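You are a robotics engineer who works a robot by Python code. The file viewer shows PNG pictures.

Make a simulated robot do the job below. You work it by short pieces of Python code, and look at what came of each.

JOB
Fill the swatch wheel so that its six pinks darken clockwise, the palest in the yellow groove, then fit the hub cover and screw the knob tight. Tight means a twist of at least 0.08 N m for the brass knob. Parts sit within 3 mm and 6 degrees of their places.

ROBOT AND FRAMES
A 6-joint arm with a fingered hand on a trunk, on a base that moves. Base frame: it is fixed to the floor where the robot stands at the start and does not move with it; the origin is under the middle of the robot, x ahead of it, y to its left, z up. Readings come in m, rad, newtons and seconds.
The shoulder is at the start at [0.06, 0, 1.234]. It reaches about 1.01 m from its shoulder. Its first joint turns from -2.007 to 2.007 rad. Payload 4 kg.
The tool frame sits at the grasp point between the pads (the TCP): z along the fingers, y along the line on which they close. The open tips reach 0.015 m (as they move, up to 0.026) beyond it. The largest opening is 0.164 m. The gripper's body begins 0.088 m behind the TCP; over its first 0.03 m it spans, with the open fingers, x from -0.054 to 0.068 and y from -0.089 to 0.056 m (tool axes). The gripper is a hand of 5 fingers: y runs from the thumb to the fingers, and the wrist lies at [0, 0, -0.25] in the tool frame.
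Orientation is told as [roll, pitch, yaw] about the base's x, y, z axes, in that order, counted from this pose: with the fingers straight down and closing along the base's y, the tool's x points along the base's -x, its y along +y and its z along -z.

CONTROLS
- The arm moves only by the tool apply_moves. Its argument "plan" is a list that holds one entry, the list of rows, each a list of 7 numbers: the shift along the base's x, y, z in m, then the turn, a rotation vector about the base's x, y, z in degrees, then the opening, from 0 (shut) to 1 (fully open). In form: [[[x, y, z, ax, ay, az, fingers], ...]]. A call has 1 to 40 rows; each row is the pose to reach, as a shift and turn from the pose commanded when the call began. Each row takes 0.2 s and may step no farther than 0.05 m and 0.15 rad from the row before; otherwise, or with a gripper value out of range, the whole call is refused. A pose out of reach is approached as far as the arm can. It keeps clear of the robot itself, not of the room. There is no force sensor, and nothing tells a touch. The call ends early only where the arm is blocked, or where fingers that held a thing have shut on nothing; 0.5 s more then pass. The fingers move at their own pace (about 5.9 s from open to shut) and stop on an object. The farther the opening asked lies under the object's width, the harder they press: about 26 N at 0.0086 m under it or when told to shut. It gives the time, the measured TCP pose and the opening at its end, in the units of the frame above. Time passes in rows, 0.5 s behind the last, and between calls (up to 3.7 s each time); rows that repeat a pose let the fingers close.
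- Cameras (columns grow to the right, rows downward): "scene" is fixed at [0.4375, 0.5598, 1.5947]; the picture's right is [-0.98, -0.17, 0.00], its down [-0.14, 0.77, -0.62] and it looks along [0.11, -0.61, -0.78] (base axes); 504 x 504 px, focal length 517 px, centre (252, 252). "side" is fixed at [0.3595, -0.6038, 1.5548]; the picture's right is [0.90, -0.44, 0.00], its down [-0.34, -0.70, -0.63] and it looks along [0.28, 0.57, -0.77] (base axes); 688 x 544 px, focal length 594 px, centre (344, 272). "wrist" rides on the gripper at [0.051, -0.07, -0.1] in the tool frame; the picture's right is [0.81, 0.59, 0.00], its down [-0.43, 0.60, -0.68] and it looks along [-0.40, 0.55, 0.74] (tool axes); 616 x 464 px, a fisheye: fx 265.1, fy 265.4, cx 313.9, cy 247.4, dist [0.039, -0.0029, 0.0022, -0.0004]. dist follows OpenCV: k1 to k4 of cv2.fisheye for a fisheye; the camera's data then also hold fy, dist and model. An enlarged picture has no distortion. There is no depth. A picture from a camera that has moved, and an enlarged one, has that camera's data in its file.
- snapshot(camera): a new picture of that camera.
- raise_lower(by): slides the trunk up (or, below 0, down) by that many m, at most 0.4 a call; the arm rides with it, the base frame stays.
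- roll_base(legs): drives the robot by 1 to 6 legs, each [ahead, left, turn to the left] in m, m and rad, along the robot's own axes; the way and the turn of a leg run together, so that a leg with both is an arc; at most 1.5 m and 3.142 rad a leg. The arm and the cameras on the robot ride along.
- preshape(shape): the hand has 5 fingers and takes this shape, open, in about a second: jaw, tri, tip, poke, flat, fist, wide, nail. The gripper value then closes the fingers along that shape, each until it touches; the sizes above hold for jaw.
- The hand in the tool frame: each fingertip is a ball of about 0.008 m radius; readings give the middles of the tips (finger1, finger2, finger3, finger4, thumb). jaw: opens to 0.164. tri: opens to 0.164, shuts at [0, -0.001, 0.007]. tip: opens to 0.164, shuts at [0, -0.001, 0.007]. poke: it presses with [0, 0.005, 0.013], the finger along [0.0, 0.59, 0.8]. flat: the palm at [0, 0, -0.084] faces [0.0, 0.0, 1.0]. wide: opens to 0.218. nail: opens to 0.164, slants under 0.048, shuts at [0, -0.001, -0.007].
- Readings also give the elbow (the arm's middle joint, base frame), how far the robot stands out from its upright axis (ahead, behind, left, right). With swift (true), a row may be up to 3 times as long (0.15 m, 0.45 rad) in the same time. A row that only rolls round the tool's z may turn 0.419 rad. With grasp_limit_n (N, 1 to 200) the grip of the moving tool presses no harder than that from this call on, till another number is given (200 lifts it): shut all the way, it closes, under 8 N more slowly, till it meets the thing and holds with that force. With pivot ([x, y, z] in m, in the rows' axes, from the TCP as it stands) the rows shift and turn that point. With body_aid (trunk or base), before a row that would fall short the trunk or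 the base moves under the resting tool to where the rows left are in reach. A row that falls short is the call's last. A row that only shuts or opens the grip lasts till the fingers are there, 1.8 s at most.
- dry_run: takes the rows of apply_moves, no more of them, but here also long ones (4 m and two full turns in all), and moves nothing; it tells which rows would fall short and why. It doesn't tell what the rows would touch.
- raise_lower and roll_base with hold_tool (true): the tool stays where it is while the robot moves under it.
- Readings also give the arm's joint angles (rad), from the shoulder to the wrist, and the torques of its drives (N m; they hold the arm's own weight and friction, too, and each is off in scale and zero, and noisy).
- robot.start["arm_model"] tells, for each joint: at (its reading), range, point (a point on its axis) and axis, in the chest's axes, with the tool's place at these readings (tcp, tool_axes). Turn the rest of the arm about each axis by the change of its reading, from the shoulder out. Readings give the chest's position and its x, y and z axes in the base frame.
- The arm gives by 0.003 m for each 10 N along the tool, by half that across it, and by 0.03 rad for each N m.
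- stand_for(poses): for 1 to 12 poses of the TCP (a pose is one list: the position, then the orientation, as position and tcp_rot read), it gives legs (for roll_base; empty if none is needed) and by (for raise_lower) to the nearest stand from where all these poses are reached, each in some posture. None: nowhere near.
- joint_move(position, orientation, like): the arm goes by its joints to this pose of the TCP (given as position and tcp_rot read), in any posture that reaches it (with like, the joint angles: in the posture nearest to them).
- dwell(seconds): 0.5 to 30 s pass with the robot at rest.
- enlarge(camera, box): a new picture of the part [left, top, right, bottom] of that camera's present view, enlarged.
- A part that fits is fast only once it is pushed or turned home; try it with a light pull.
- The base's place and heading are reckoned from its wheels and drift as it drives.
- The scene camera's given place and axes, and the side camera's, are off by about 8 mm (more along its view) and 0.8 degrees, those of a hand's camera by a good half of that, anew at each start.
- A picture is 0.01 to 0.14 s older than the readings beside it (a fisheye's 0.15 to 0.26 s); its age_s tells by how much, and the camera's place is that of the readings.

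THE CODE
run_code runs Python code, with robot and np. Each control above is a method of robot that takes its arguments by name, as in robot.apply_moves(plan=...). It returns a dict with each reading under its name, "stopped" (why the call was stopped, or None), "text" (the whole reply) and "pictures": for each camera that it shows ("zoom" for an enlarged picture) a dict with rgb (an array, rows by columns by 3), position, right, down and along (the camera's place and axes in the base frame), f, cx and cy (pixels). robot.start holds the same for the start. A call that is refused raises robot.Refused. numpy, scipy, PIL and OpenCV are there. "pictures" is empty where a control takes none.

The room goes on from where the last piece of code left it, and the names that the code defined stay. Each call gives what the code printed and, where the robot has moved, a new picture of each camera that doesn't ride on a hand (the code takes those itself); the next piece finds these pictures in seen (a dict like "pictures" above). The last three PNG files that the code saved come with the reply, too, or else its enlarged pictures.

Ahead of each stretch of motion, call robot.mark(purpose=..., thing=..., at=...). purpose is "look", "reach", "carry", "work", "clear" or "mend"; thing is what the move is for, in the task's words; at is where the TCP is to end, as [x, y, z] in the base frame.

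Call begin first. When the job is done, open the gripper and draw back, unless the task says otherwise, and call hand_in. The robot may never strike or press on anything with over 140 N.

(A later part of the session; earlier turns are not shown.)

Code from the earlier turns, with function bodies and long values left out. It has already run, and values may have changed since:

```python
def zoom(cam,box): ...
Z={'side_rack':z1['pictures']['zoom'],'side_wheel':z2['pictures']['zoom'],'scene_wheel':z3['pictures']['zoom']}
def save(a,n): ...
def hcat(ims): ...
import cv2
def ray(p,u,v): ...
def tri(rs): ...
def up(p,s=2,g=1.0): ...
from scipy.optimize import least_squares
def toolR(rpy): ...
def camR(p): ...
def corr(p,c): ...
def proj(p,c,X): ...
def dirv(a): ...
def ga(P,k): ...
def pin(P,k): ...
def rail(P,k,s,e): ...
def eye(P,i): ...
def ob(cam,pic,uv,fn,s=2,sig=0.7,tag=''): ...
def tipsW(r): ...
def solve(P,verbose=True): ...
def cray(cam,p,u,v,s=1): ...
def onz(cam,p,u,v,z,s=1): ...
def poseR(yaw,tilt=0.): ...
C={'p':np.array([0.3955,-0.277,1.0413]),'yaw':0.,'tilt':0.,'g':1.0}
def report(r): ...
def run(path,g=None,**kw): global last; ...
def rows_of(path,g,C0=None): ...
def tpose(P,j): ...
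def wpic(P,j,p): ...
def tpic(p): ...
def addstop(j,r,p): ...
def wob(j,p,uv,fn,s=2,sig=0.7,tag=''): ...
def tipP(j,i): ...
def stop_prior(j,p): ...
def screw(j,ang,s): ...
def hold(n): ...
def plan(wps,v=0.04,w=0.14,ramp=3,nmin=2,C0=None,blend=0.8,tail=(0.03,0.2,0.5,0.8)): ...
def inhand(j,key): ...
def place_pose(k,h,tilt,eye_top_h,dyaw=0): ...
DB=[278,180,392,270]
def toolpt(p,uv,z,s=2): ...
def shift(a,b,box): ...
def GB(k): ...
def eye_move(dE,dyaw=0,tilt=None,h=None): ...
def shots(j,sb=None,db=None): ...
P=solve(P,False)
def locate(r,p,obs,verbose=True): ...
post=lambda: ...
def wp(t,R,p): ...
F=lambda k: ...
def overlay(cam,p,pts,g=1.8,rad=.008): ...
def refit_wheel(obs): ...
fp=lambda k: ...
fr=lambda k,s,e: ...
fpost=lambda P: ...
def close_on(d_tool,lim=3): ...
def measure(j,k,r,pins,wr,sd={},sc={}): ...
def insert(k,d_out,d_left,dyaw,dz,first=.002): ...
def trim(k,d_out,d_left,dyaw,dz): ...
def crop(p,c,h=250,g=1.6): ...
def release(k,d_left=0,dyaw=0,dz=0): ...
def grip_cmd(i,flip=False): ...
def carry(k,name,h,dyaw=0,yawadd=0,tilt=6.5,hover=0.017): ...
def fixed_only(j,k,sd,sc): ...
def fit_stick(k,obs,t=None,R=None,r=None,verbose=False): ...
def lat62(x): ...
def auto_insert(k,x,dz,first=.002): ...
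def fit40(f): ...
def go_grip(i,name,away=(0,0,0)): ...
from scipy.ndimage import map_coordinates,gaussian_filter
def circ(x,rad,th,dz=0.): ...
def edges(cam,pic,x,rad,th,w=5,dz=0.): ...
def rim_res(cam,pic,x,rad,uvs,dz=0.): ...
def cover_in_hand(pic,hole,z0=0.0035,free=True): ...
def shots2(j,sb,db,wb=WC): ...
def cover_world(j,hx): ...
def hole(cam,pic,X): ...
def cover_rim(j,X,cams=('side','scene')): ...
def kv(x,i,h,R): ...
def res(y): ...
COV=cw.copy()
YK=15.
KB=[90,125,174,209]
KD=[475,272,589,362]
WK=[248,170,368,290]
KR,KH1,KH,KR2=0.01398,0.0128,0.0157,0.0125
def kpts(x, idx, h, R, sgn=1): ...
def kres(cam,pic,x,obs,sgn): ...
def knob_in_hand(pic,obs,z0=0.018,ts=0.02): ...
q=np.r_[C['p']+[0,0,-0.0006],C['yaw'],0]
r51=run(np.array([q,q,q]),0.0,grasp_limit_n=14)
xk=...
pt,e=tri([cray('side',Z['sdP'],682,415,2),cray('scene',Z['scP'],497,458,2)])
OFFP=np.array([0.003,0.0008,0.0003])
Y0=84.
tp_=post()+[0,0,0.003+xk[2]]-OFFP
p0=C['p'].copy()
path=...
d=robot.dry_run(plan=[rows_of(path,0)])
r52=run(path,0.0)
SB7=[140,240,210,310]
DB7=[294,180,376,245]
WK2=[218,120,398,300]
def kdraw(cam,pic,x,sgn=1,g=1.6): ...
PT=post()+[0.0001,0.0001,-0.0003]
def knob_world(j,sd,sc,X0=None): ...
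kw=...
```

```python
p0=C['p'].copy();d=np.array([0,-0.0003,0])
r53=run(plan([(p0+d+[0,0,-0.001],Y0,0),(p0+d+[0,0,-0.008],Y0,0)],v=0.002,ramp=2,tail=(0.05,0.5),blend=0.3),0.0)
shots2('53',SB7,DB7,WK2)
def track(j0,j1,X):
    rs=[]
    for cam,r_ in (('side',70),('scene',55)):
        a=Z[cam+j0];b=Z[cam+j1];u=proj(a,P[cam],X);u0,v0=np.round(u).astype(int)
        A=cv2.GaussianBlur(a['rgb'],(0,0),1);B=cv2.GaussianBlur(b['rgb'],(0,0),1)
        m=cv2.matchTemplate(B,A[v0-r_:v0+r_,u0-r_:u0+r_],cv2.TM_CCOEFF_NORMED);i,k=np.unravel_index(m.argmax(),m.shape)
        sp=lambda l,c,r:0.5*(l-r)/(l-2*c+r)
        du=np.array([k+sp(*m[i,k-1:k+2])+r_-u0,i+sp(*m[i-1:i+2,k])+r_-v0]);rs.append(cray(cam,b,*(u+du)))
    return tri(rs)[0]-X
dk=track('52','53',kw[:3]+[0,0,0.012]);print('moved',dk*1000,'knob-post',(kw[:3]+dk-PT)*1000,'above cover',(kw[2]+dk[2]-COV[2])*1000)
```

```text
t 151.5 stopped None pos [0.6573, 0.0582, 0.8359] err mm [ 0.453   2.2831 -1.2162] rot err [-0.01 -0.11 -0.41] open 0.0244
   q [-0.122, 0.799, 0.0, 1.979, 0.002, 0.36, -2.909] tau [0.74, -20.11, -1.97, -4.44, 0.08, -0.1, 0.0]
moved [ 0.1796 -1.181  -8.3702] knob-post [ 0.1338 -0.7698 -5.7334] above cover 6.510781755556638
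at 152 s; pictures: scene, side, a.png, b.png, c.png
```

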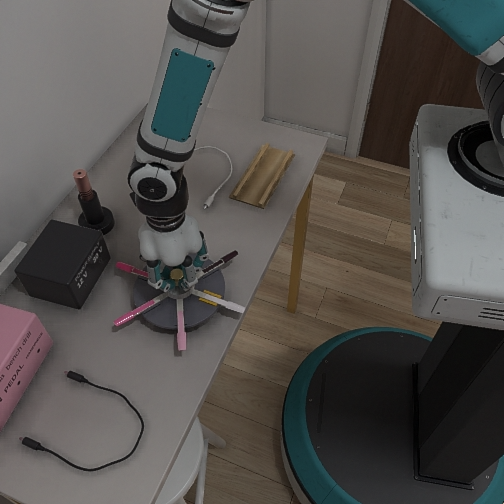

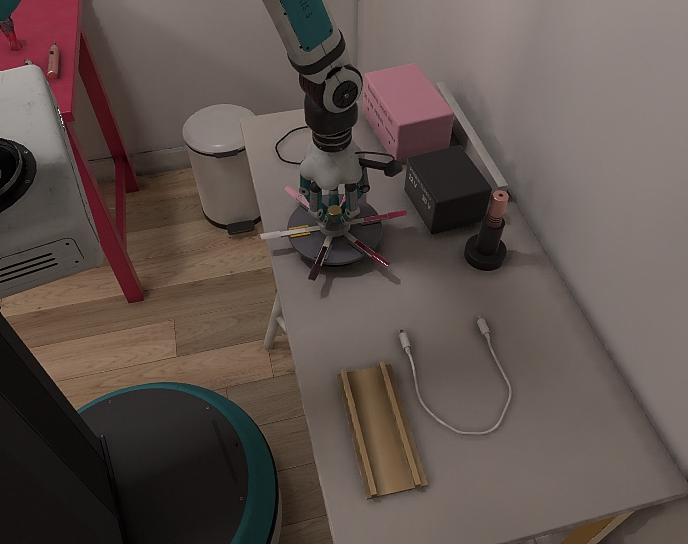

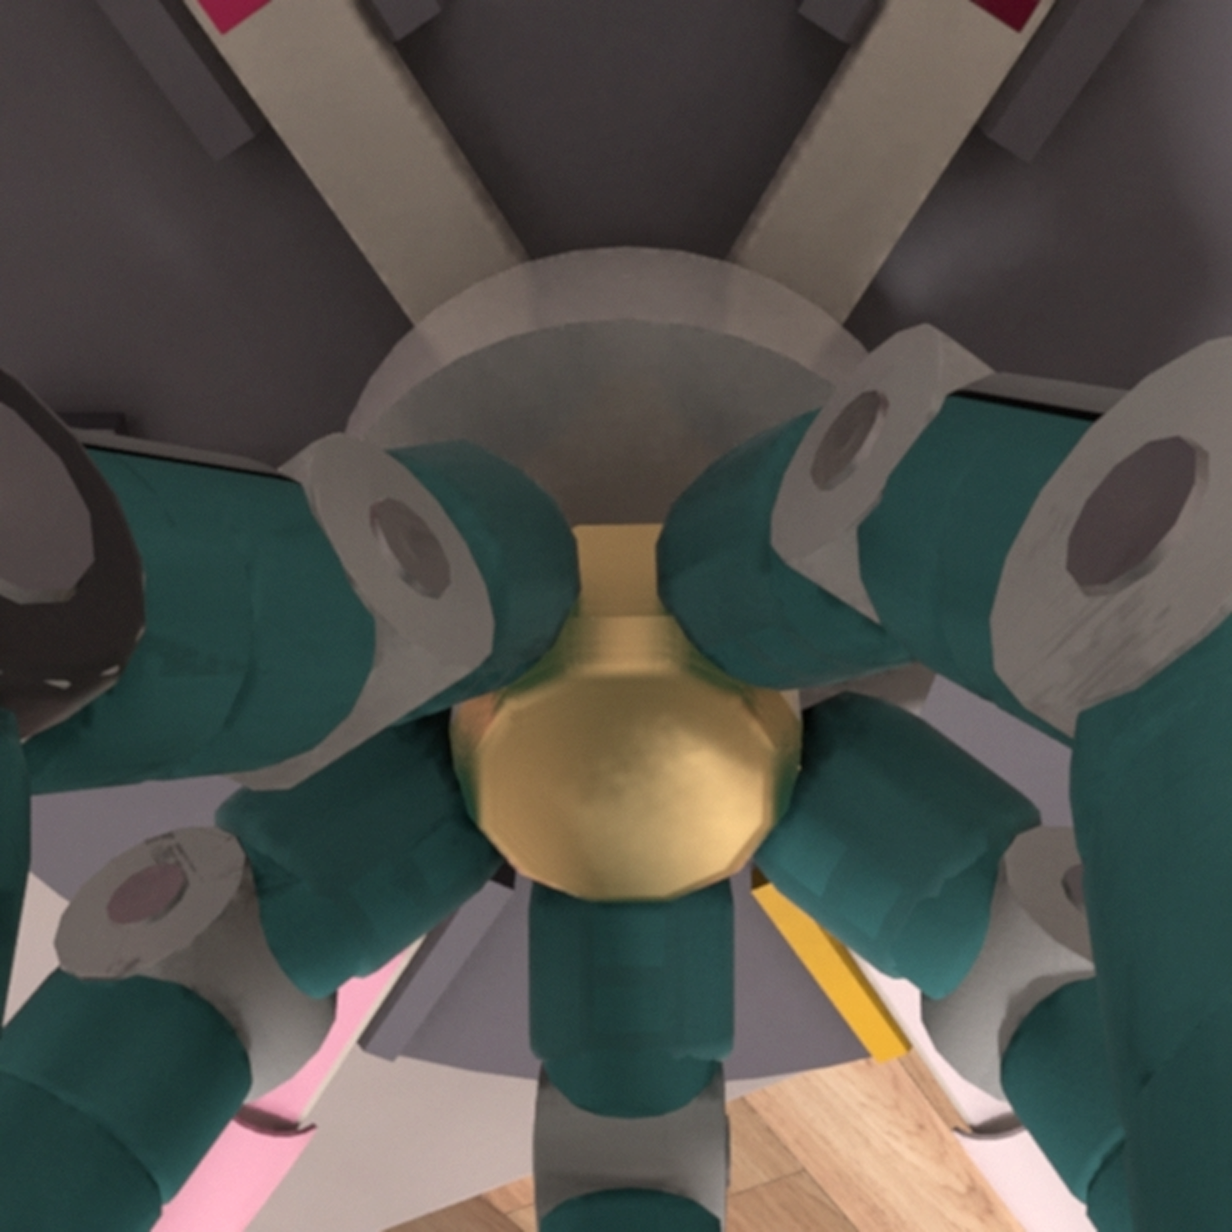

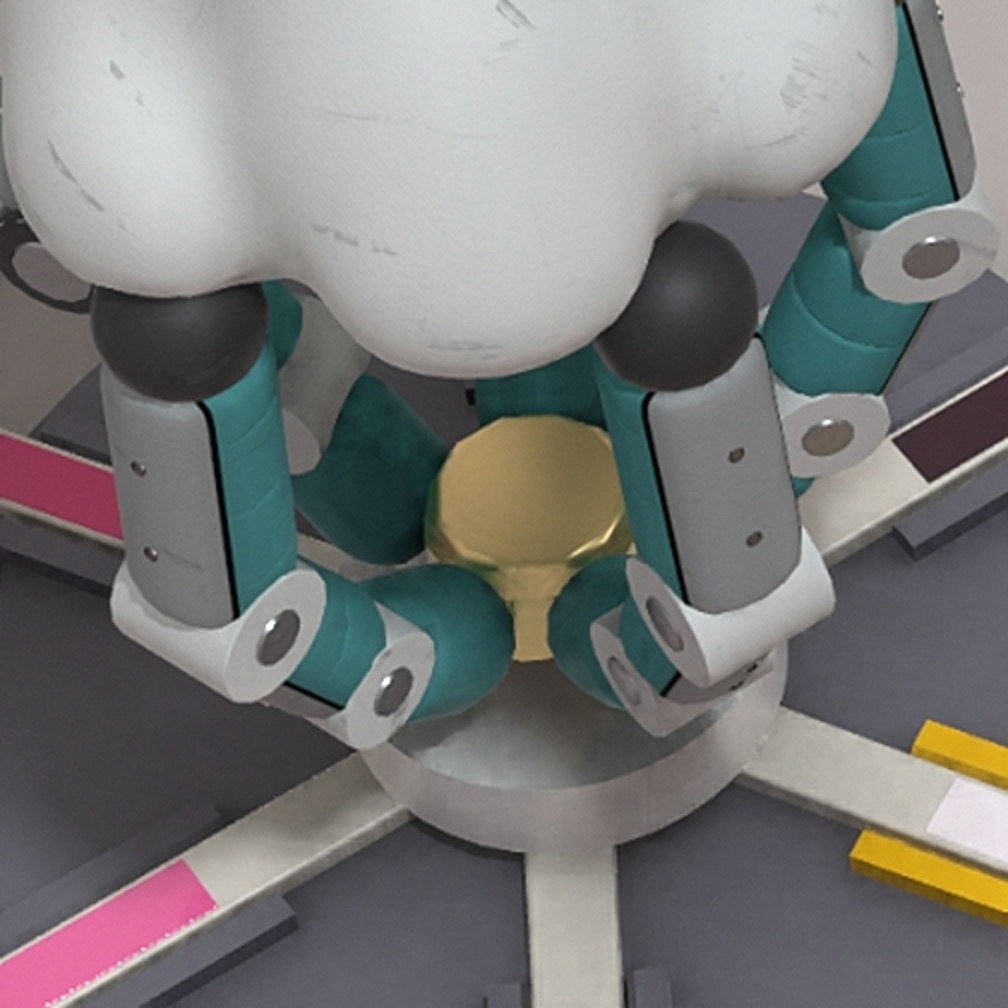

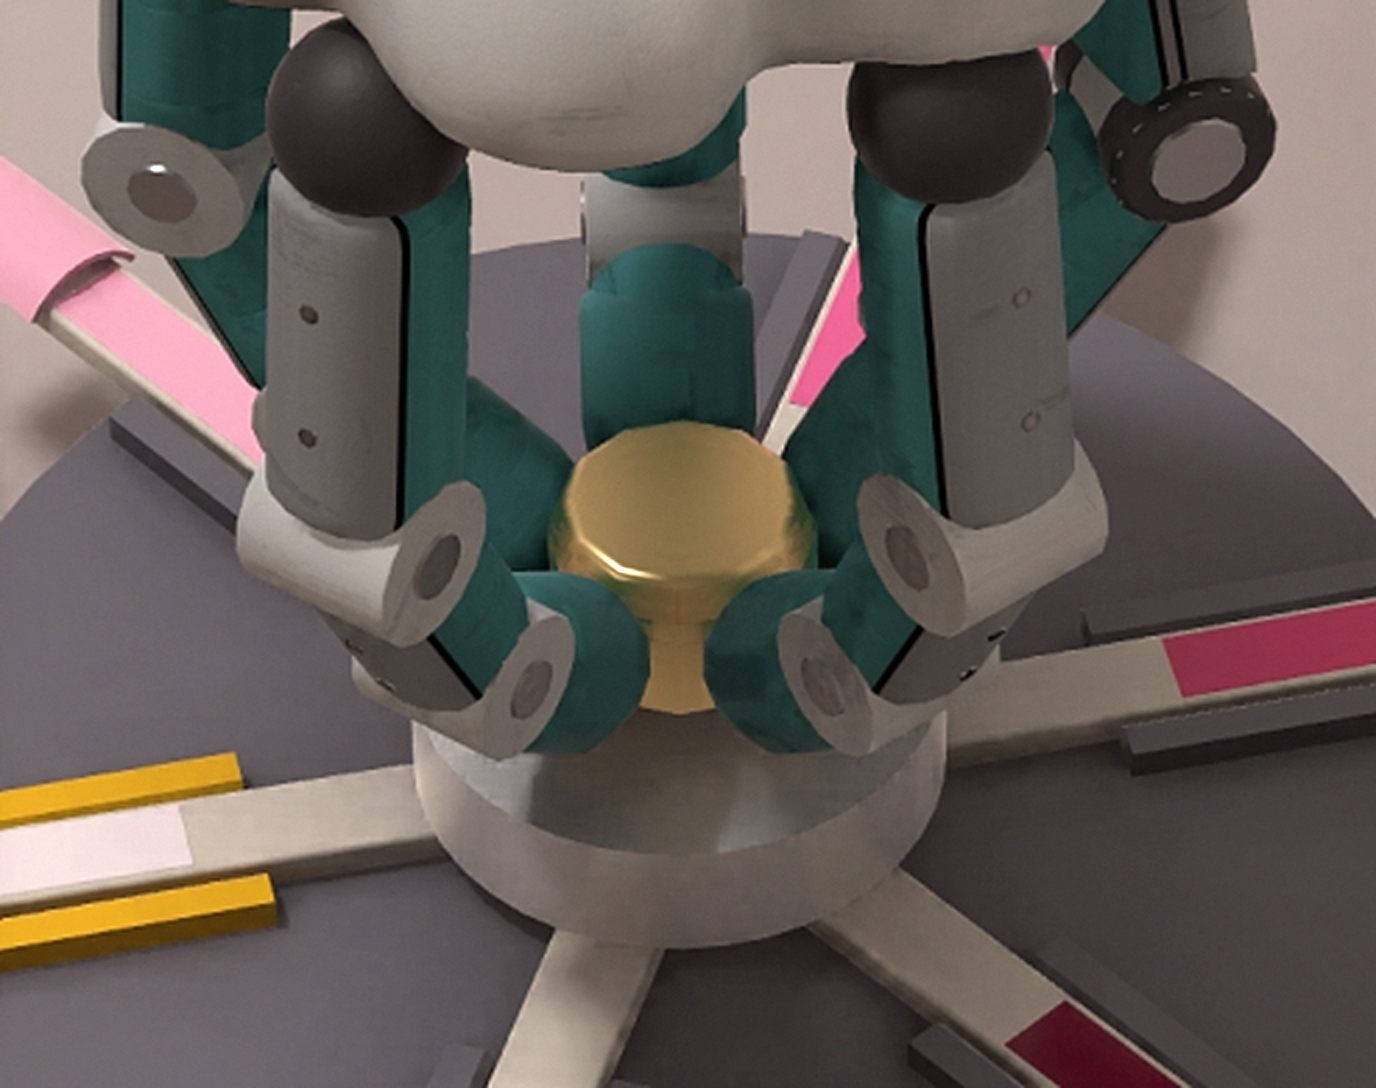

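```python
kw[:3]+=dk
p0=C['p'].copy();d=np.array([0,0.0006,0])
r54=run(plan([(p0+d+[0,0,-0.005],Y0,0)],v=0.002,ramp=2,tail=(0.05,0.5)),0.0)
shots2('54',SB7,DB7,WK2)
dk=track('53','54',kw[:3]+[0,0,0.012]);kw[:3]+=dk;print('moved',dk*1000,'knob-post',(kw[:3]-PT)*1000,'above cover',(kw[2]-COV[2])*1000)
```

```text
t 152.6 stopped None pos [0.6572, 0.0577, 0.8341] err mm [0.353  1.1831 1.9838] rot err [-0.02 -0.23 -0.41] open 0.0245
   q [-0.124, 0.808, 0.0, 1.974, 0.0, 0.354, -2.908] tau [0.59, -17.47, -1.88, -3.98, -0.01, -0.02, 0.01]
moved [ 0.0778  0.7163 -2.3791] knob-post [ 0.2116 -0.0535 -8.1125] above cover 4.131706771409505
at 153 s; pictures: scene, side, a.png, b.png, c.png
```

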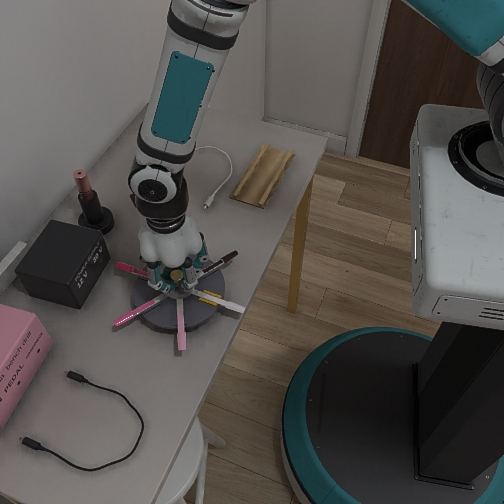

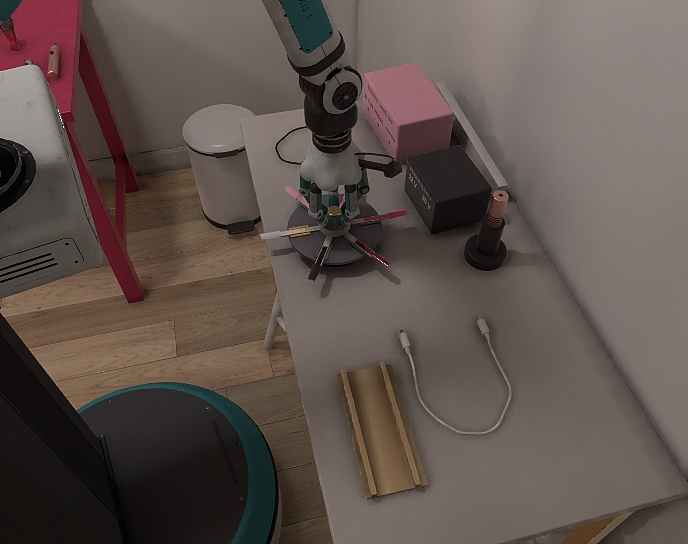

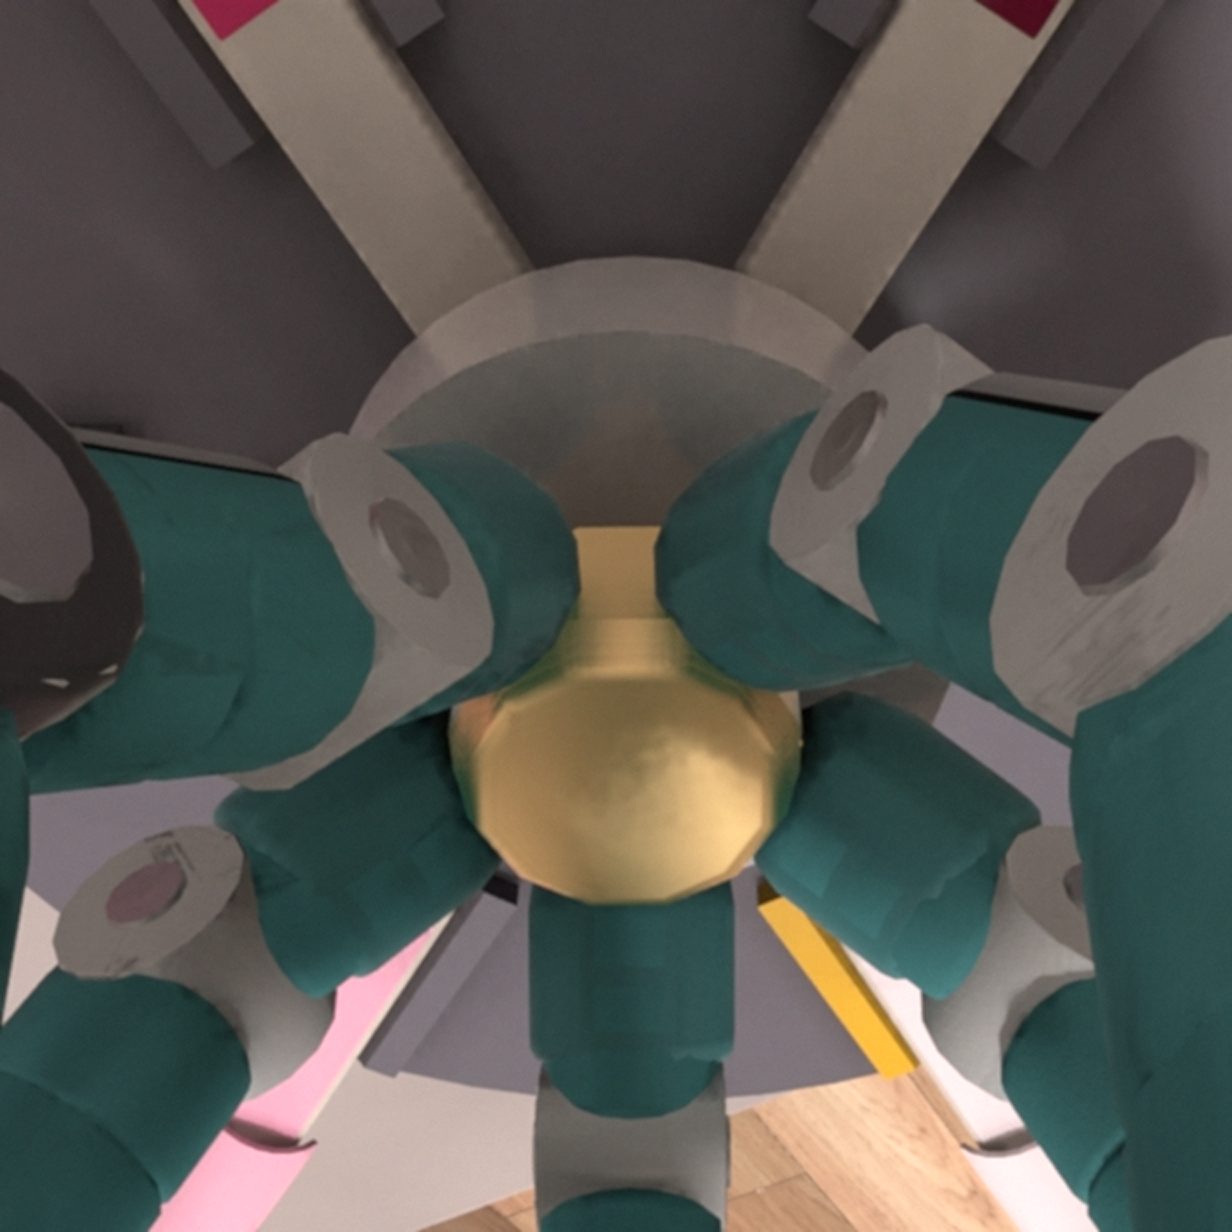

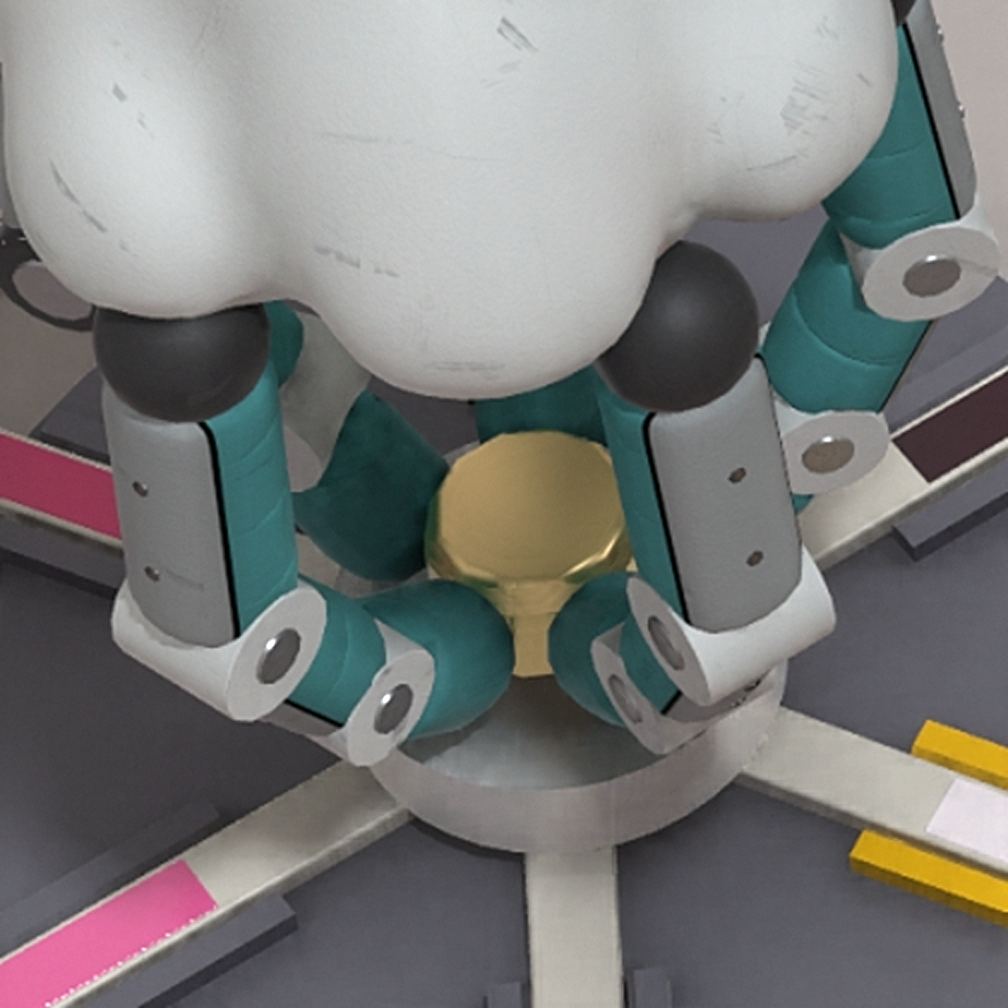

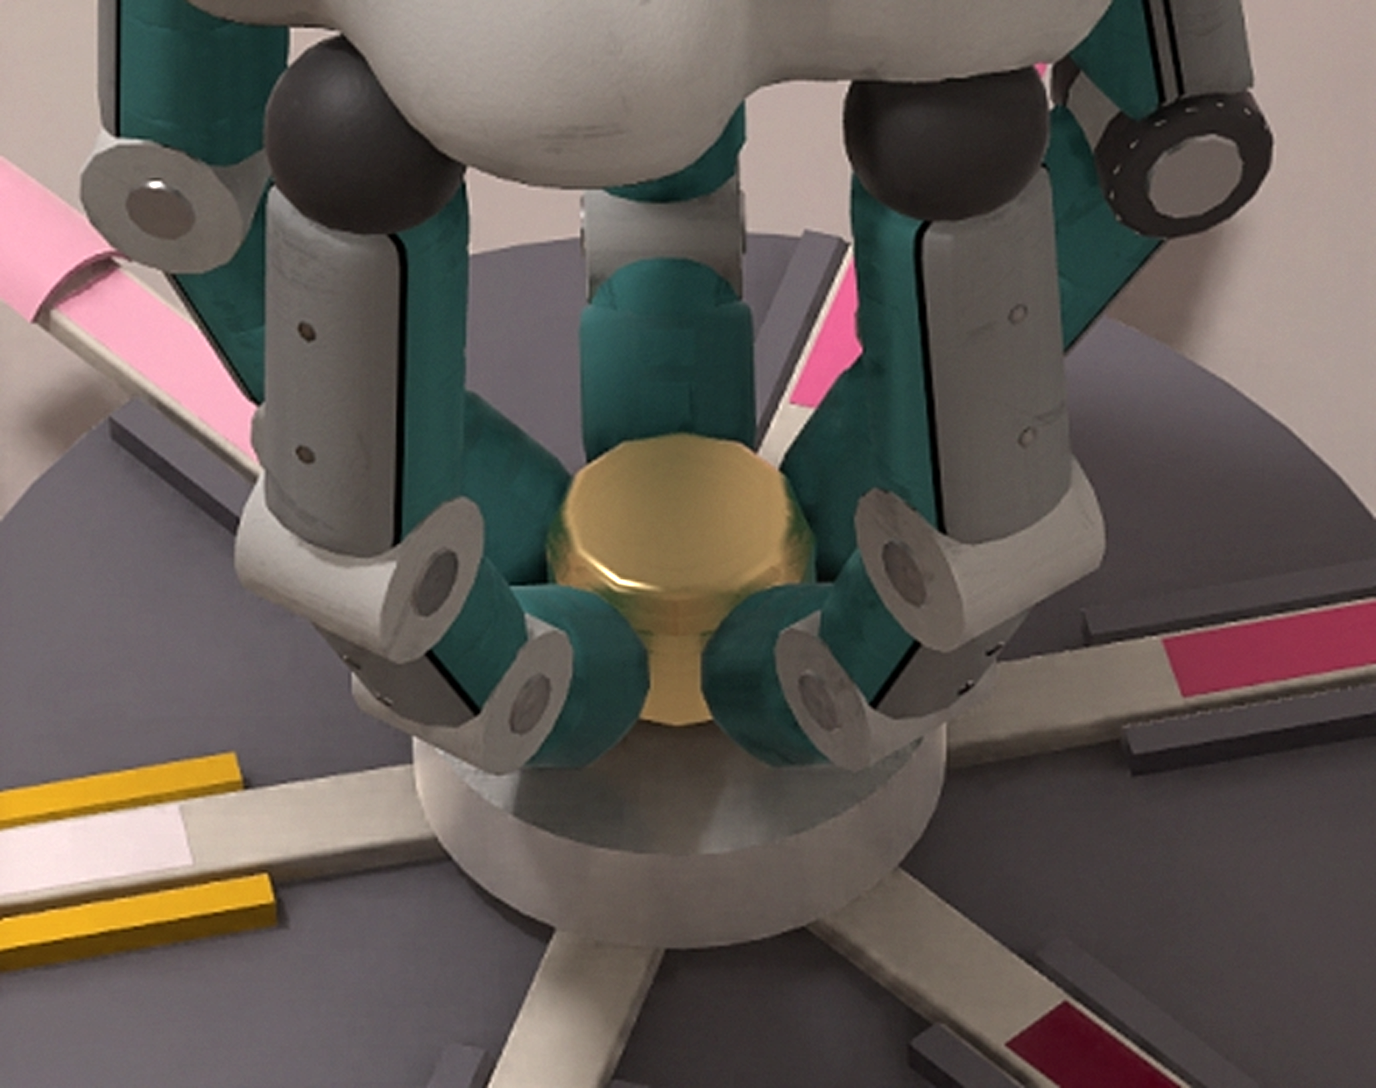

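```python
WD=[255,165,415,291];WS=[108,222,248,362]
def wheel_angles(off=0.):
    out=[]
    for cam,box,ks in (('side',WD,(3,4,5)),('scene',WS,(1,2))):
        pic=zoom(cam,box);im=pic['rgb'].astype(float);red=(im[...,0]-im[...,1])/(im[...,0]+im[...,1]+10)
        for k in ks:
            a=np.radians(np.arange(-22,22,.05)+off);A=P['wa'][0]-np.radians(60)*k+a;rr=np.arange(.104,.122,.001)[:,None]
            X=np.stack([P['wc'][0]+rr*np.cos(A),P['wc'][1]+rr*np.sin(A),0*rr*A+P['wc'][2]+.004],-1);uv=proj(pic,P[cam],X)
            v=map_coordinates(red,[uv[...,1]-.5,uv[...,0]-.5],order=1,mode='nearest');b=np.median(v);m=v>b+0.5*(np.percentile(v,95)-b)
            out.append(np.degrees(np.median(np.broadcast_to(a,v.shape)[m])))
    return np.array(out)
A0=wheel_angles();print(A0)
robot.mark(purpose='work',thing='brass knob',at=[float(v) for v in C['p']+[0,0,-0.002]])
def turn(deg,dz,w=0.2,tail=(0.1,0.5),ramp=2,**kw_):
    r=run(plan([(C['p']+[0,0,-dz],C['yaw']-deg,0)],v=0.01,w=w,ramp=ramp,tail=tail),C['g'],**kw_)
    print('   yaw',C['yaw'],'wheel turned',(wheel_angles()-A0).round(2));return r
r55=turn(144,0.0008)
shots2('55',SB7,DB7,WK2)
dk=track('54','55',kw[:3]+[0,0,0.012]);print('moved',dk*1000,'knob-post',(kw[:3]+dk-PT)*1000,'above cover',(kw[2]+dk[2]-COV[2])*1000)
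```

```text
[-0.05   0.65   0.25  -0.05  -0.025]
t 156.0 stopped None pos [0.661, 0.0568, 0.8338] err mm [4.153  0.2831 2.4838] rot err [-0.03  0.05 -0.5 ] open 0.0244
   q [-0.122, 0.812, 0.0, 1.967, 0.0, 0.361, -0.396] tau [-1.3, -16.92, -1.92, -2.43, 0.29, 0.38, 0.09]
   yaw -60.0 wheel turned [0.   0.   0.   0.   0.03]
moved [ 0.6185 -0.2349 -0.9859] knob-post [ 0.8301 -0.2883 -9.0984] above cover 3.1457946444320983
at 156 s; pictures: scene, side, a.png, b.png, c.png
```

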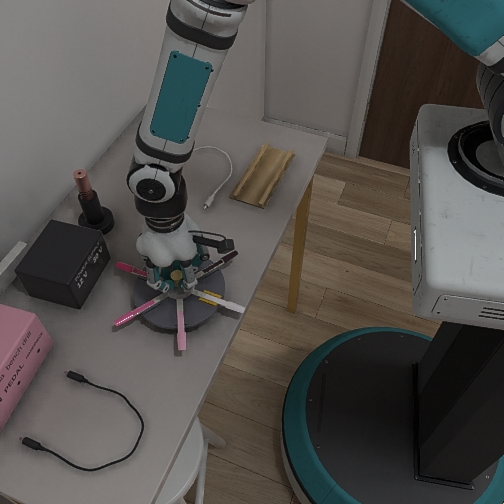

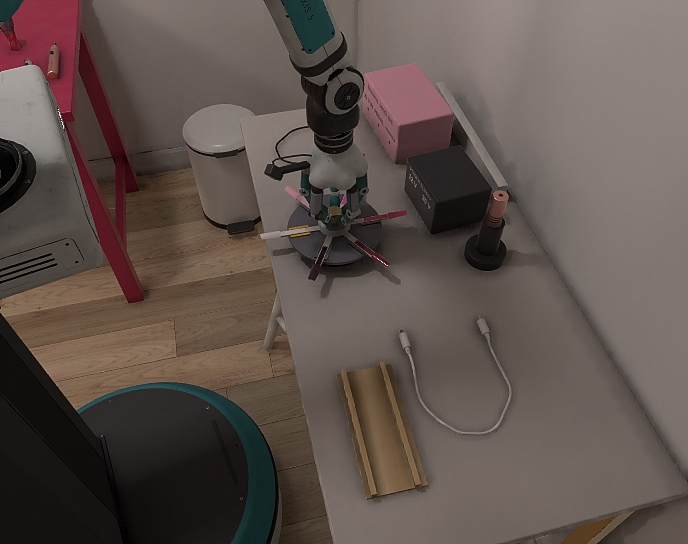

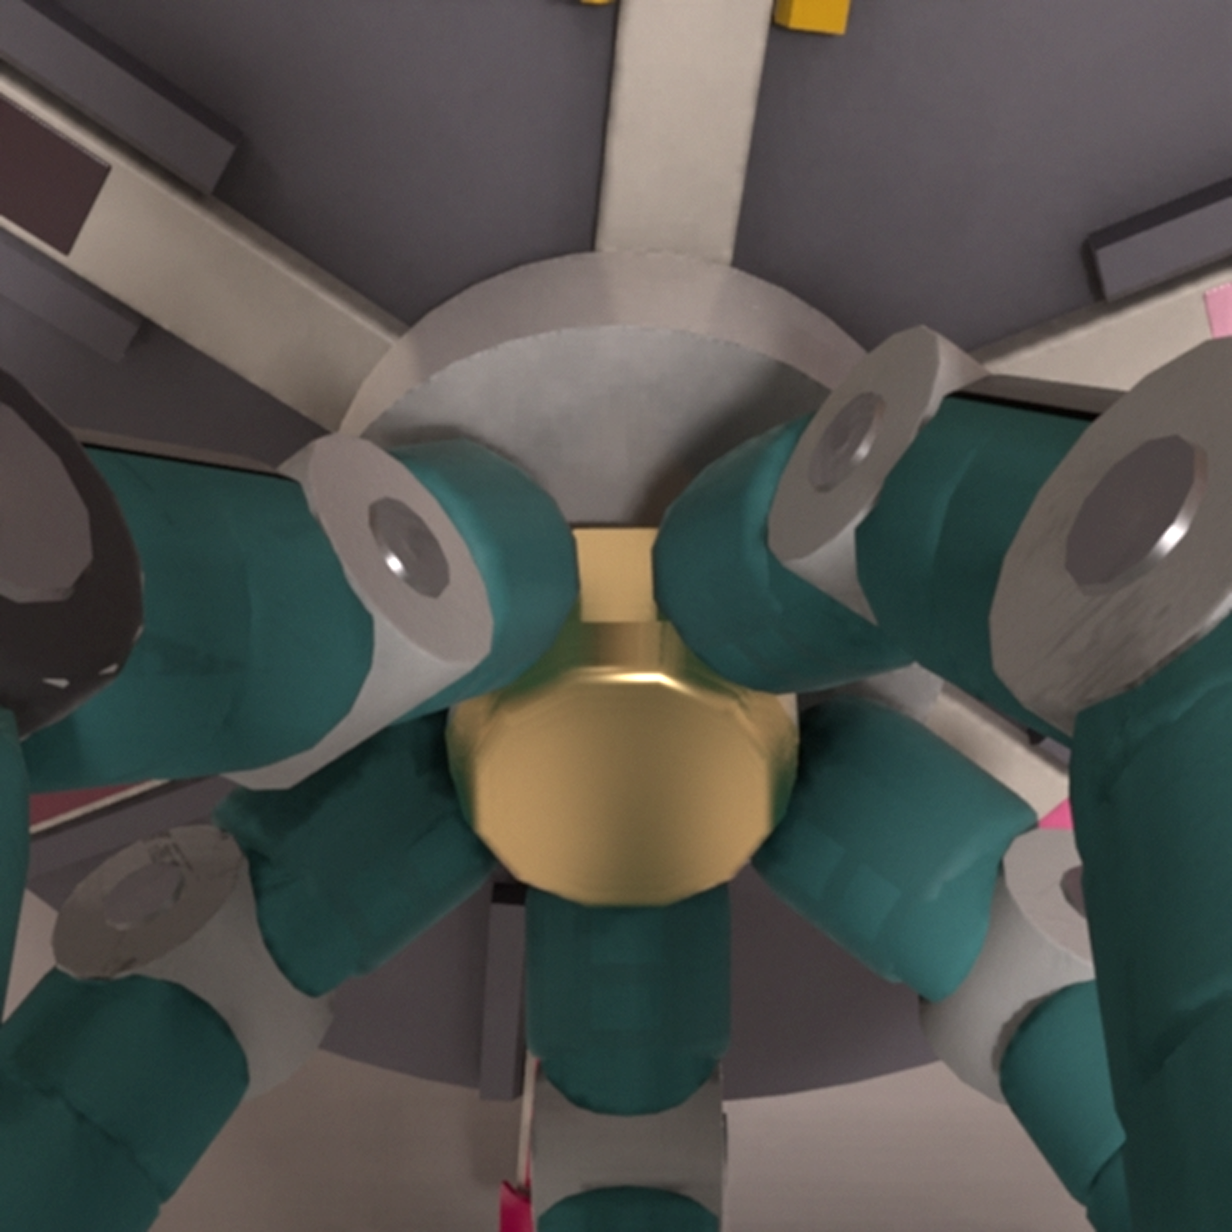

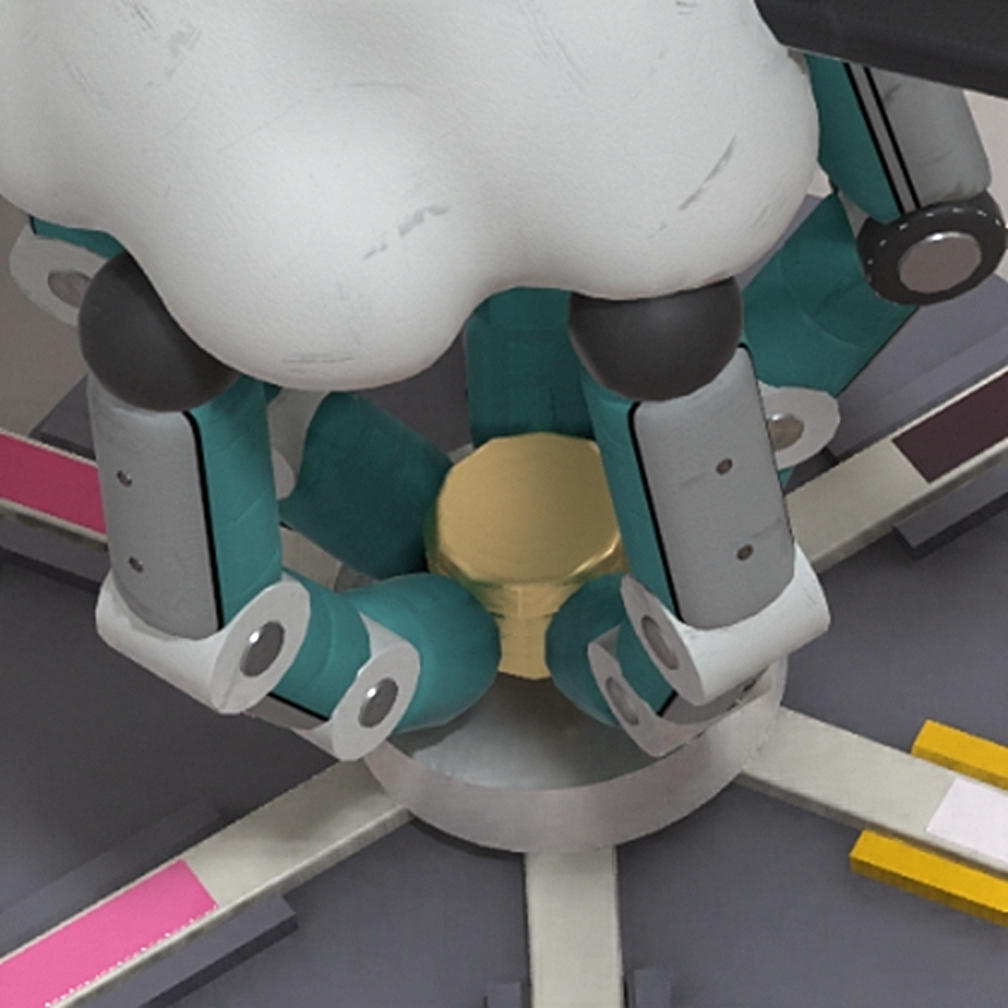

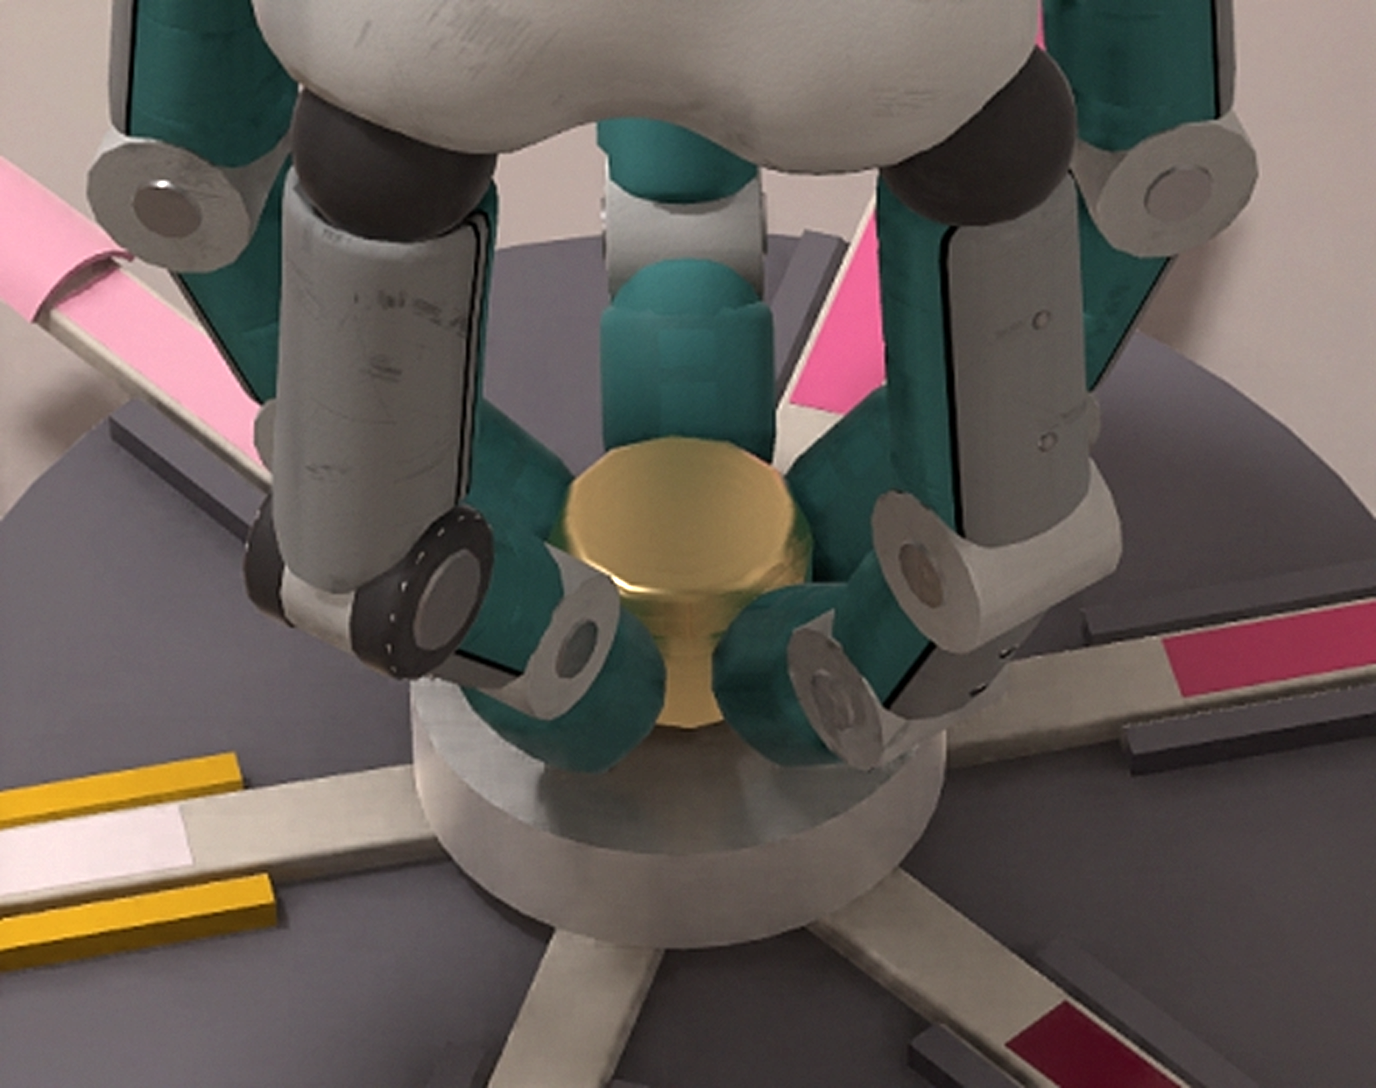

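```python
def brass(pic):
    im=gaussian_filter(pic['rgb'].astype(float),(0.6,0.6,0));return im[...,0]
def ksil(j,kw0,yawref=None,show=None):
    # far top edge silhouette in both fixed cameras + phase from yaw; returns z offset with axis on the post
    out=[]
    for cam in ('side','scene'):
        pic=Z[cam+j];g=brass(pic);o,_=corr(pic,P[cam]);az=np.arctan2(PT[1]-o[1],PT[0]-o[0])
        best=[]
        for ph in np.radians(np.arange(0,30,1.)):
            a=az+np.radians(np.arange(-40,41,2));rr=KR2*np.cos(np.radians(15))/np.cos((a-ph)%np.radians(30)-np.radians(15))
            zs=np.arange(-0.002,0.0065,0.00005)[:,None]
            X=np.stack([PT[0]+rr*np.cos(a)+0*zs,PT[1]+rr*np.sin(a)+0*zs,COV[2]+KH+zs+0*a],-1);uv=proj(pic,P[cam],X)
            v=map_coordinates(g,[uv[...,1]-.5,uv[...,0]-.5],order=3).mean(1);gr=-np.gradient(v);best.append((gr.max(),zs[gr.argmax(),0]*1000,np.degrees(ph)))
        out.append(max(best)[1:])
    print(j,'gap mm, phase (side, scene)',np.round(out,2).tolist(),'mean gap',np.mean([o[0] for o in out]).round(2));return out
ksil('54',kw);ksil('55',kw)
for cam,j,uv in (('side','54',(680,725)),('side','55',(688,728)),('scene','55',(536,679))):
    o,d=cray(cam,Z[cam+j],*uv,2);zs=np.arange(0,.008,.00005)+COV[2];X=o+d*((zs-o[2])/d[2])[:,None];i=np.abs(np.linalg.norm(X[:,:2]-PT[:2],axis=1)-KR).argmin();print(cam,j,(zs[i]-COV[2])*1000)
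```

```text
54 gap mm, phase (side, scene) [[4.45, 3.0], [4.6, 4.0]] mean gap 4.52
55 gap mm, phase (side, scene) [[4.1, 8.0], [4.2, 10.0]] mean gap 4.15
side 54 4.1999999999999815
side 55 3.750000000000031
scene 55 3.9000000000000146
at 156 s; pictures: none, as the robot has not moved
```

```python
HK=np.array([0.0005,-0.0011,0]);AX=(C['p']+poseR(84)@HK)[:2]
def turn(deg,dz,w=0.3,tail=(0.1,0.5),ramp=2,g=None,**kw_):
    path=plan([(C['p']+[0,0,-dz],C['yaw']-deg,0)],v=0.01,w=w,ramp=ramp,tail=tail)
    for q in path: q[:2]=AX-(poseR(q[3])@HK)[:2]
    r=run(path,C['g'] if g is None else g,**kw_)
    global WA;WA=wheel_angles()-A0
    print('   yaw',C['yaw'],'wheel turned',WA.round(2));return r
r56=turn(138,0.0002)
shots2('56',SB7,DB7,WK2);ksil('56',kw)
```

```text
t 158.2 stopped None pos [0.6577, 0.0554, 0.8329] err mm [0.6268 0.387  1.7838] rot err [-0.09  0.09 -0.14] open 0.0251
   q [-0.122, 0.812, 0.0, 1.97, -0.003, 0.36, 2.012] tau [-0.93, -17.96, -1.91, -5.11, 0.17, -0.69, 0.04]
   yaw -198.0 wheel turned [-0.05  0.    0.    0.   -0.03]
56 gap mm, phase (side, scene) [[3.75, 22.0], [3.8, 21.0]] mean gap 3.77
at 158 s; pictures: scene, side, a.png, b.png, c.png
```

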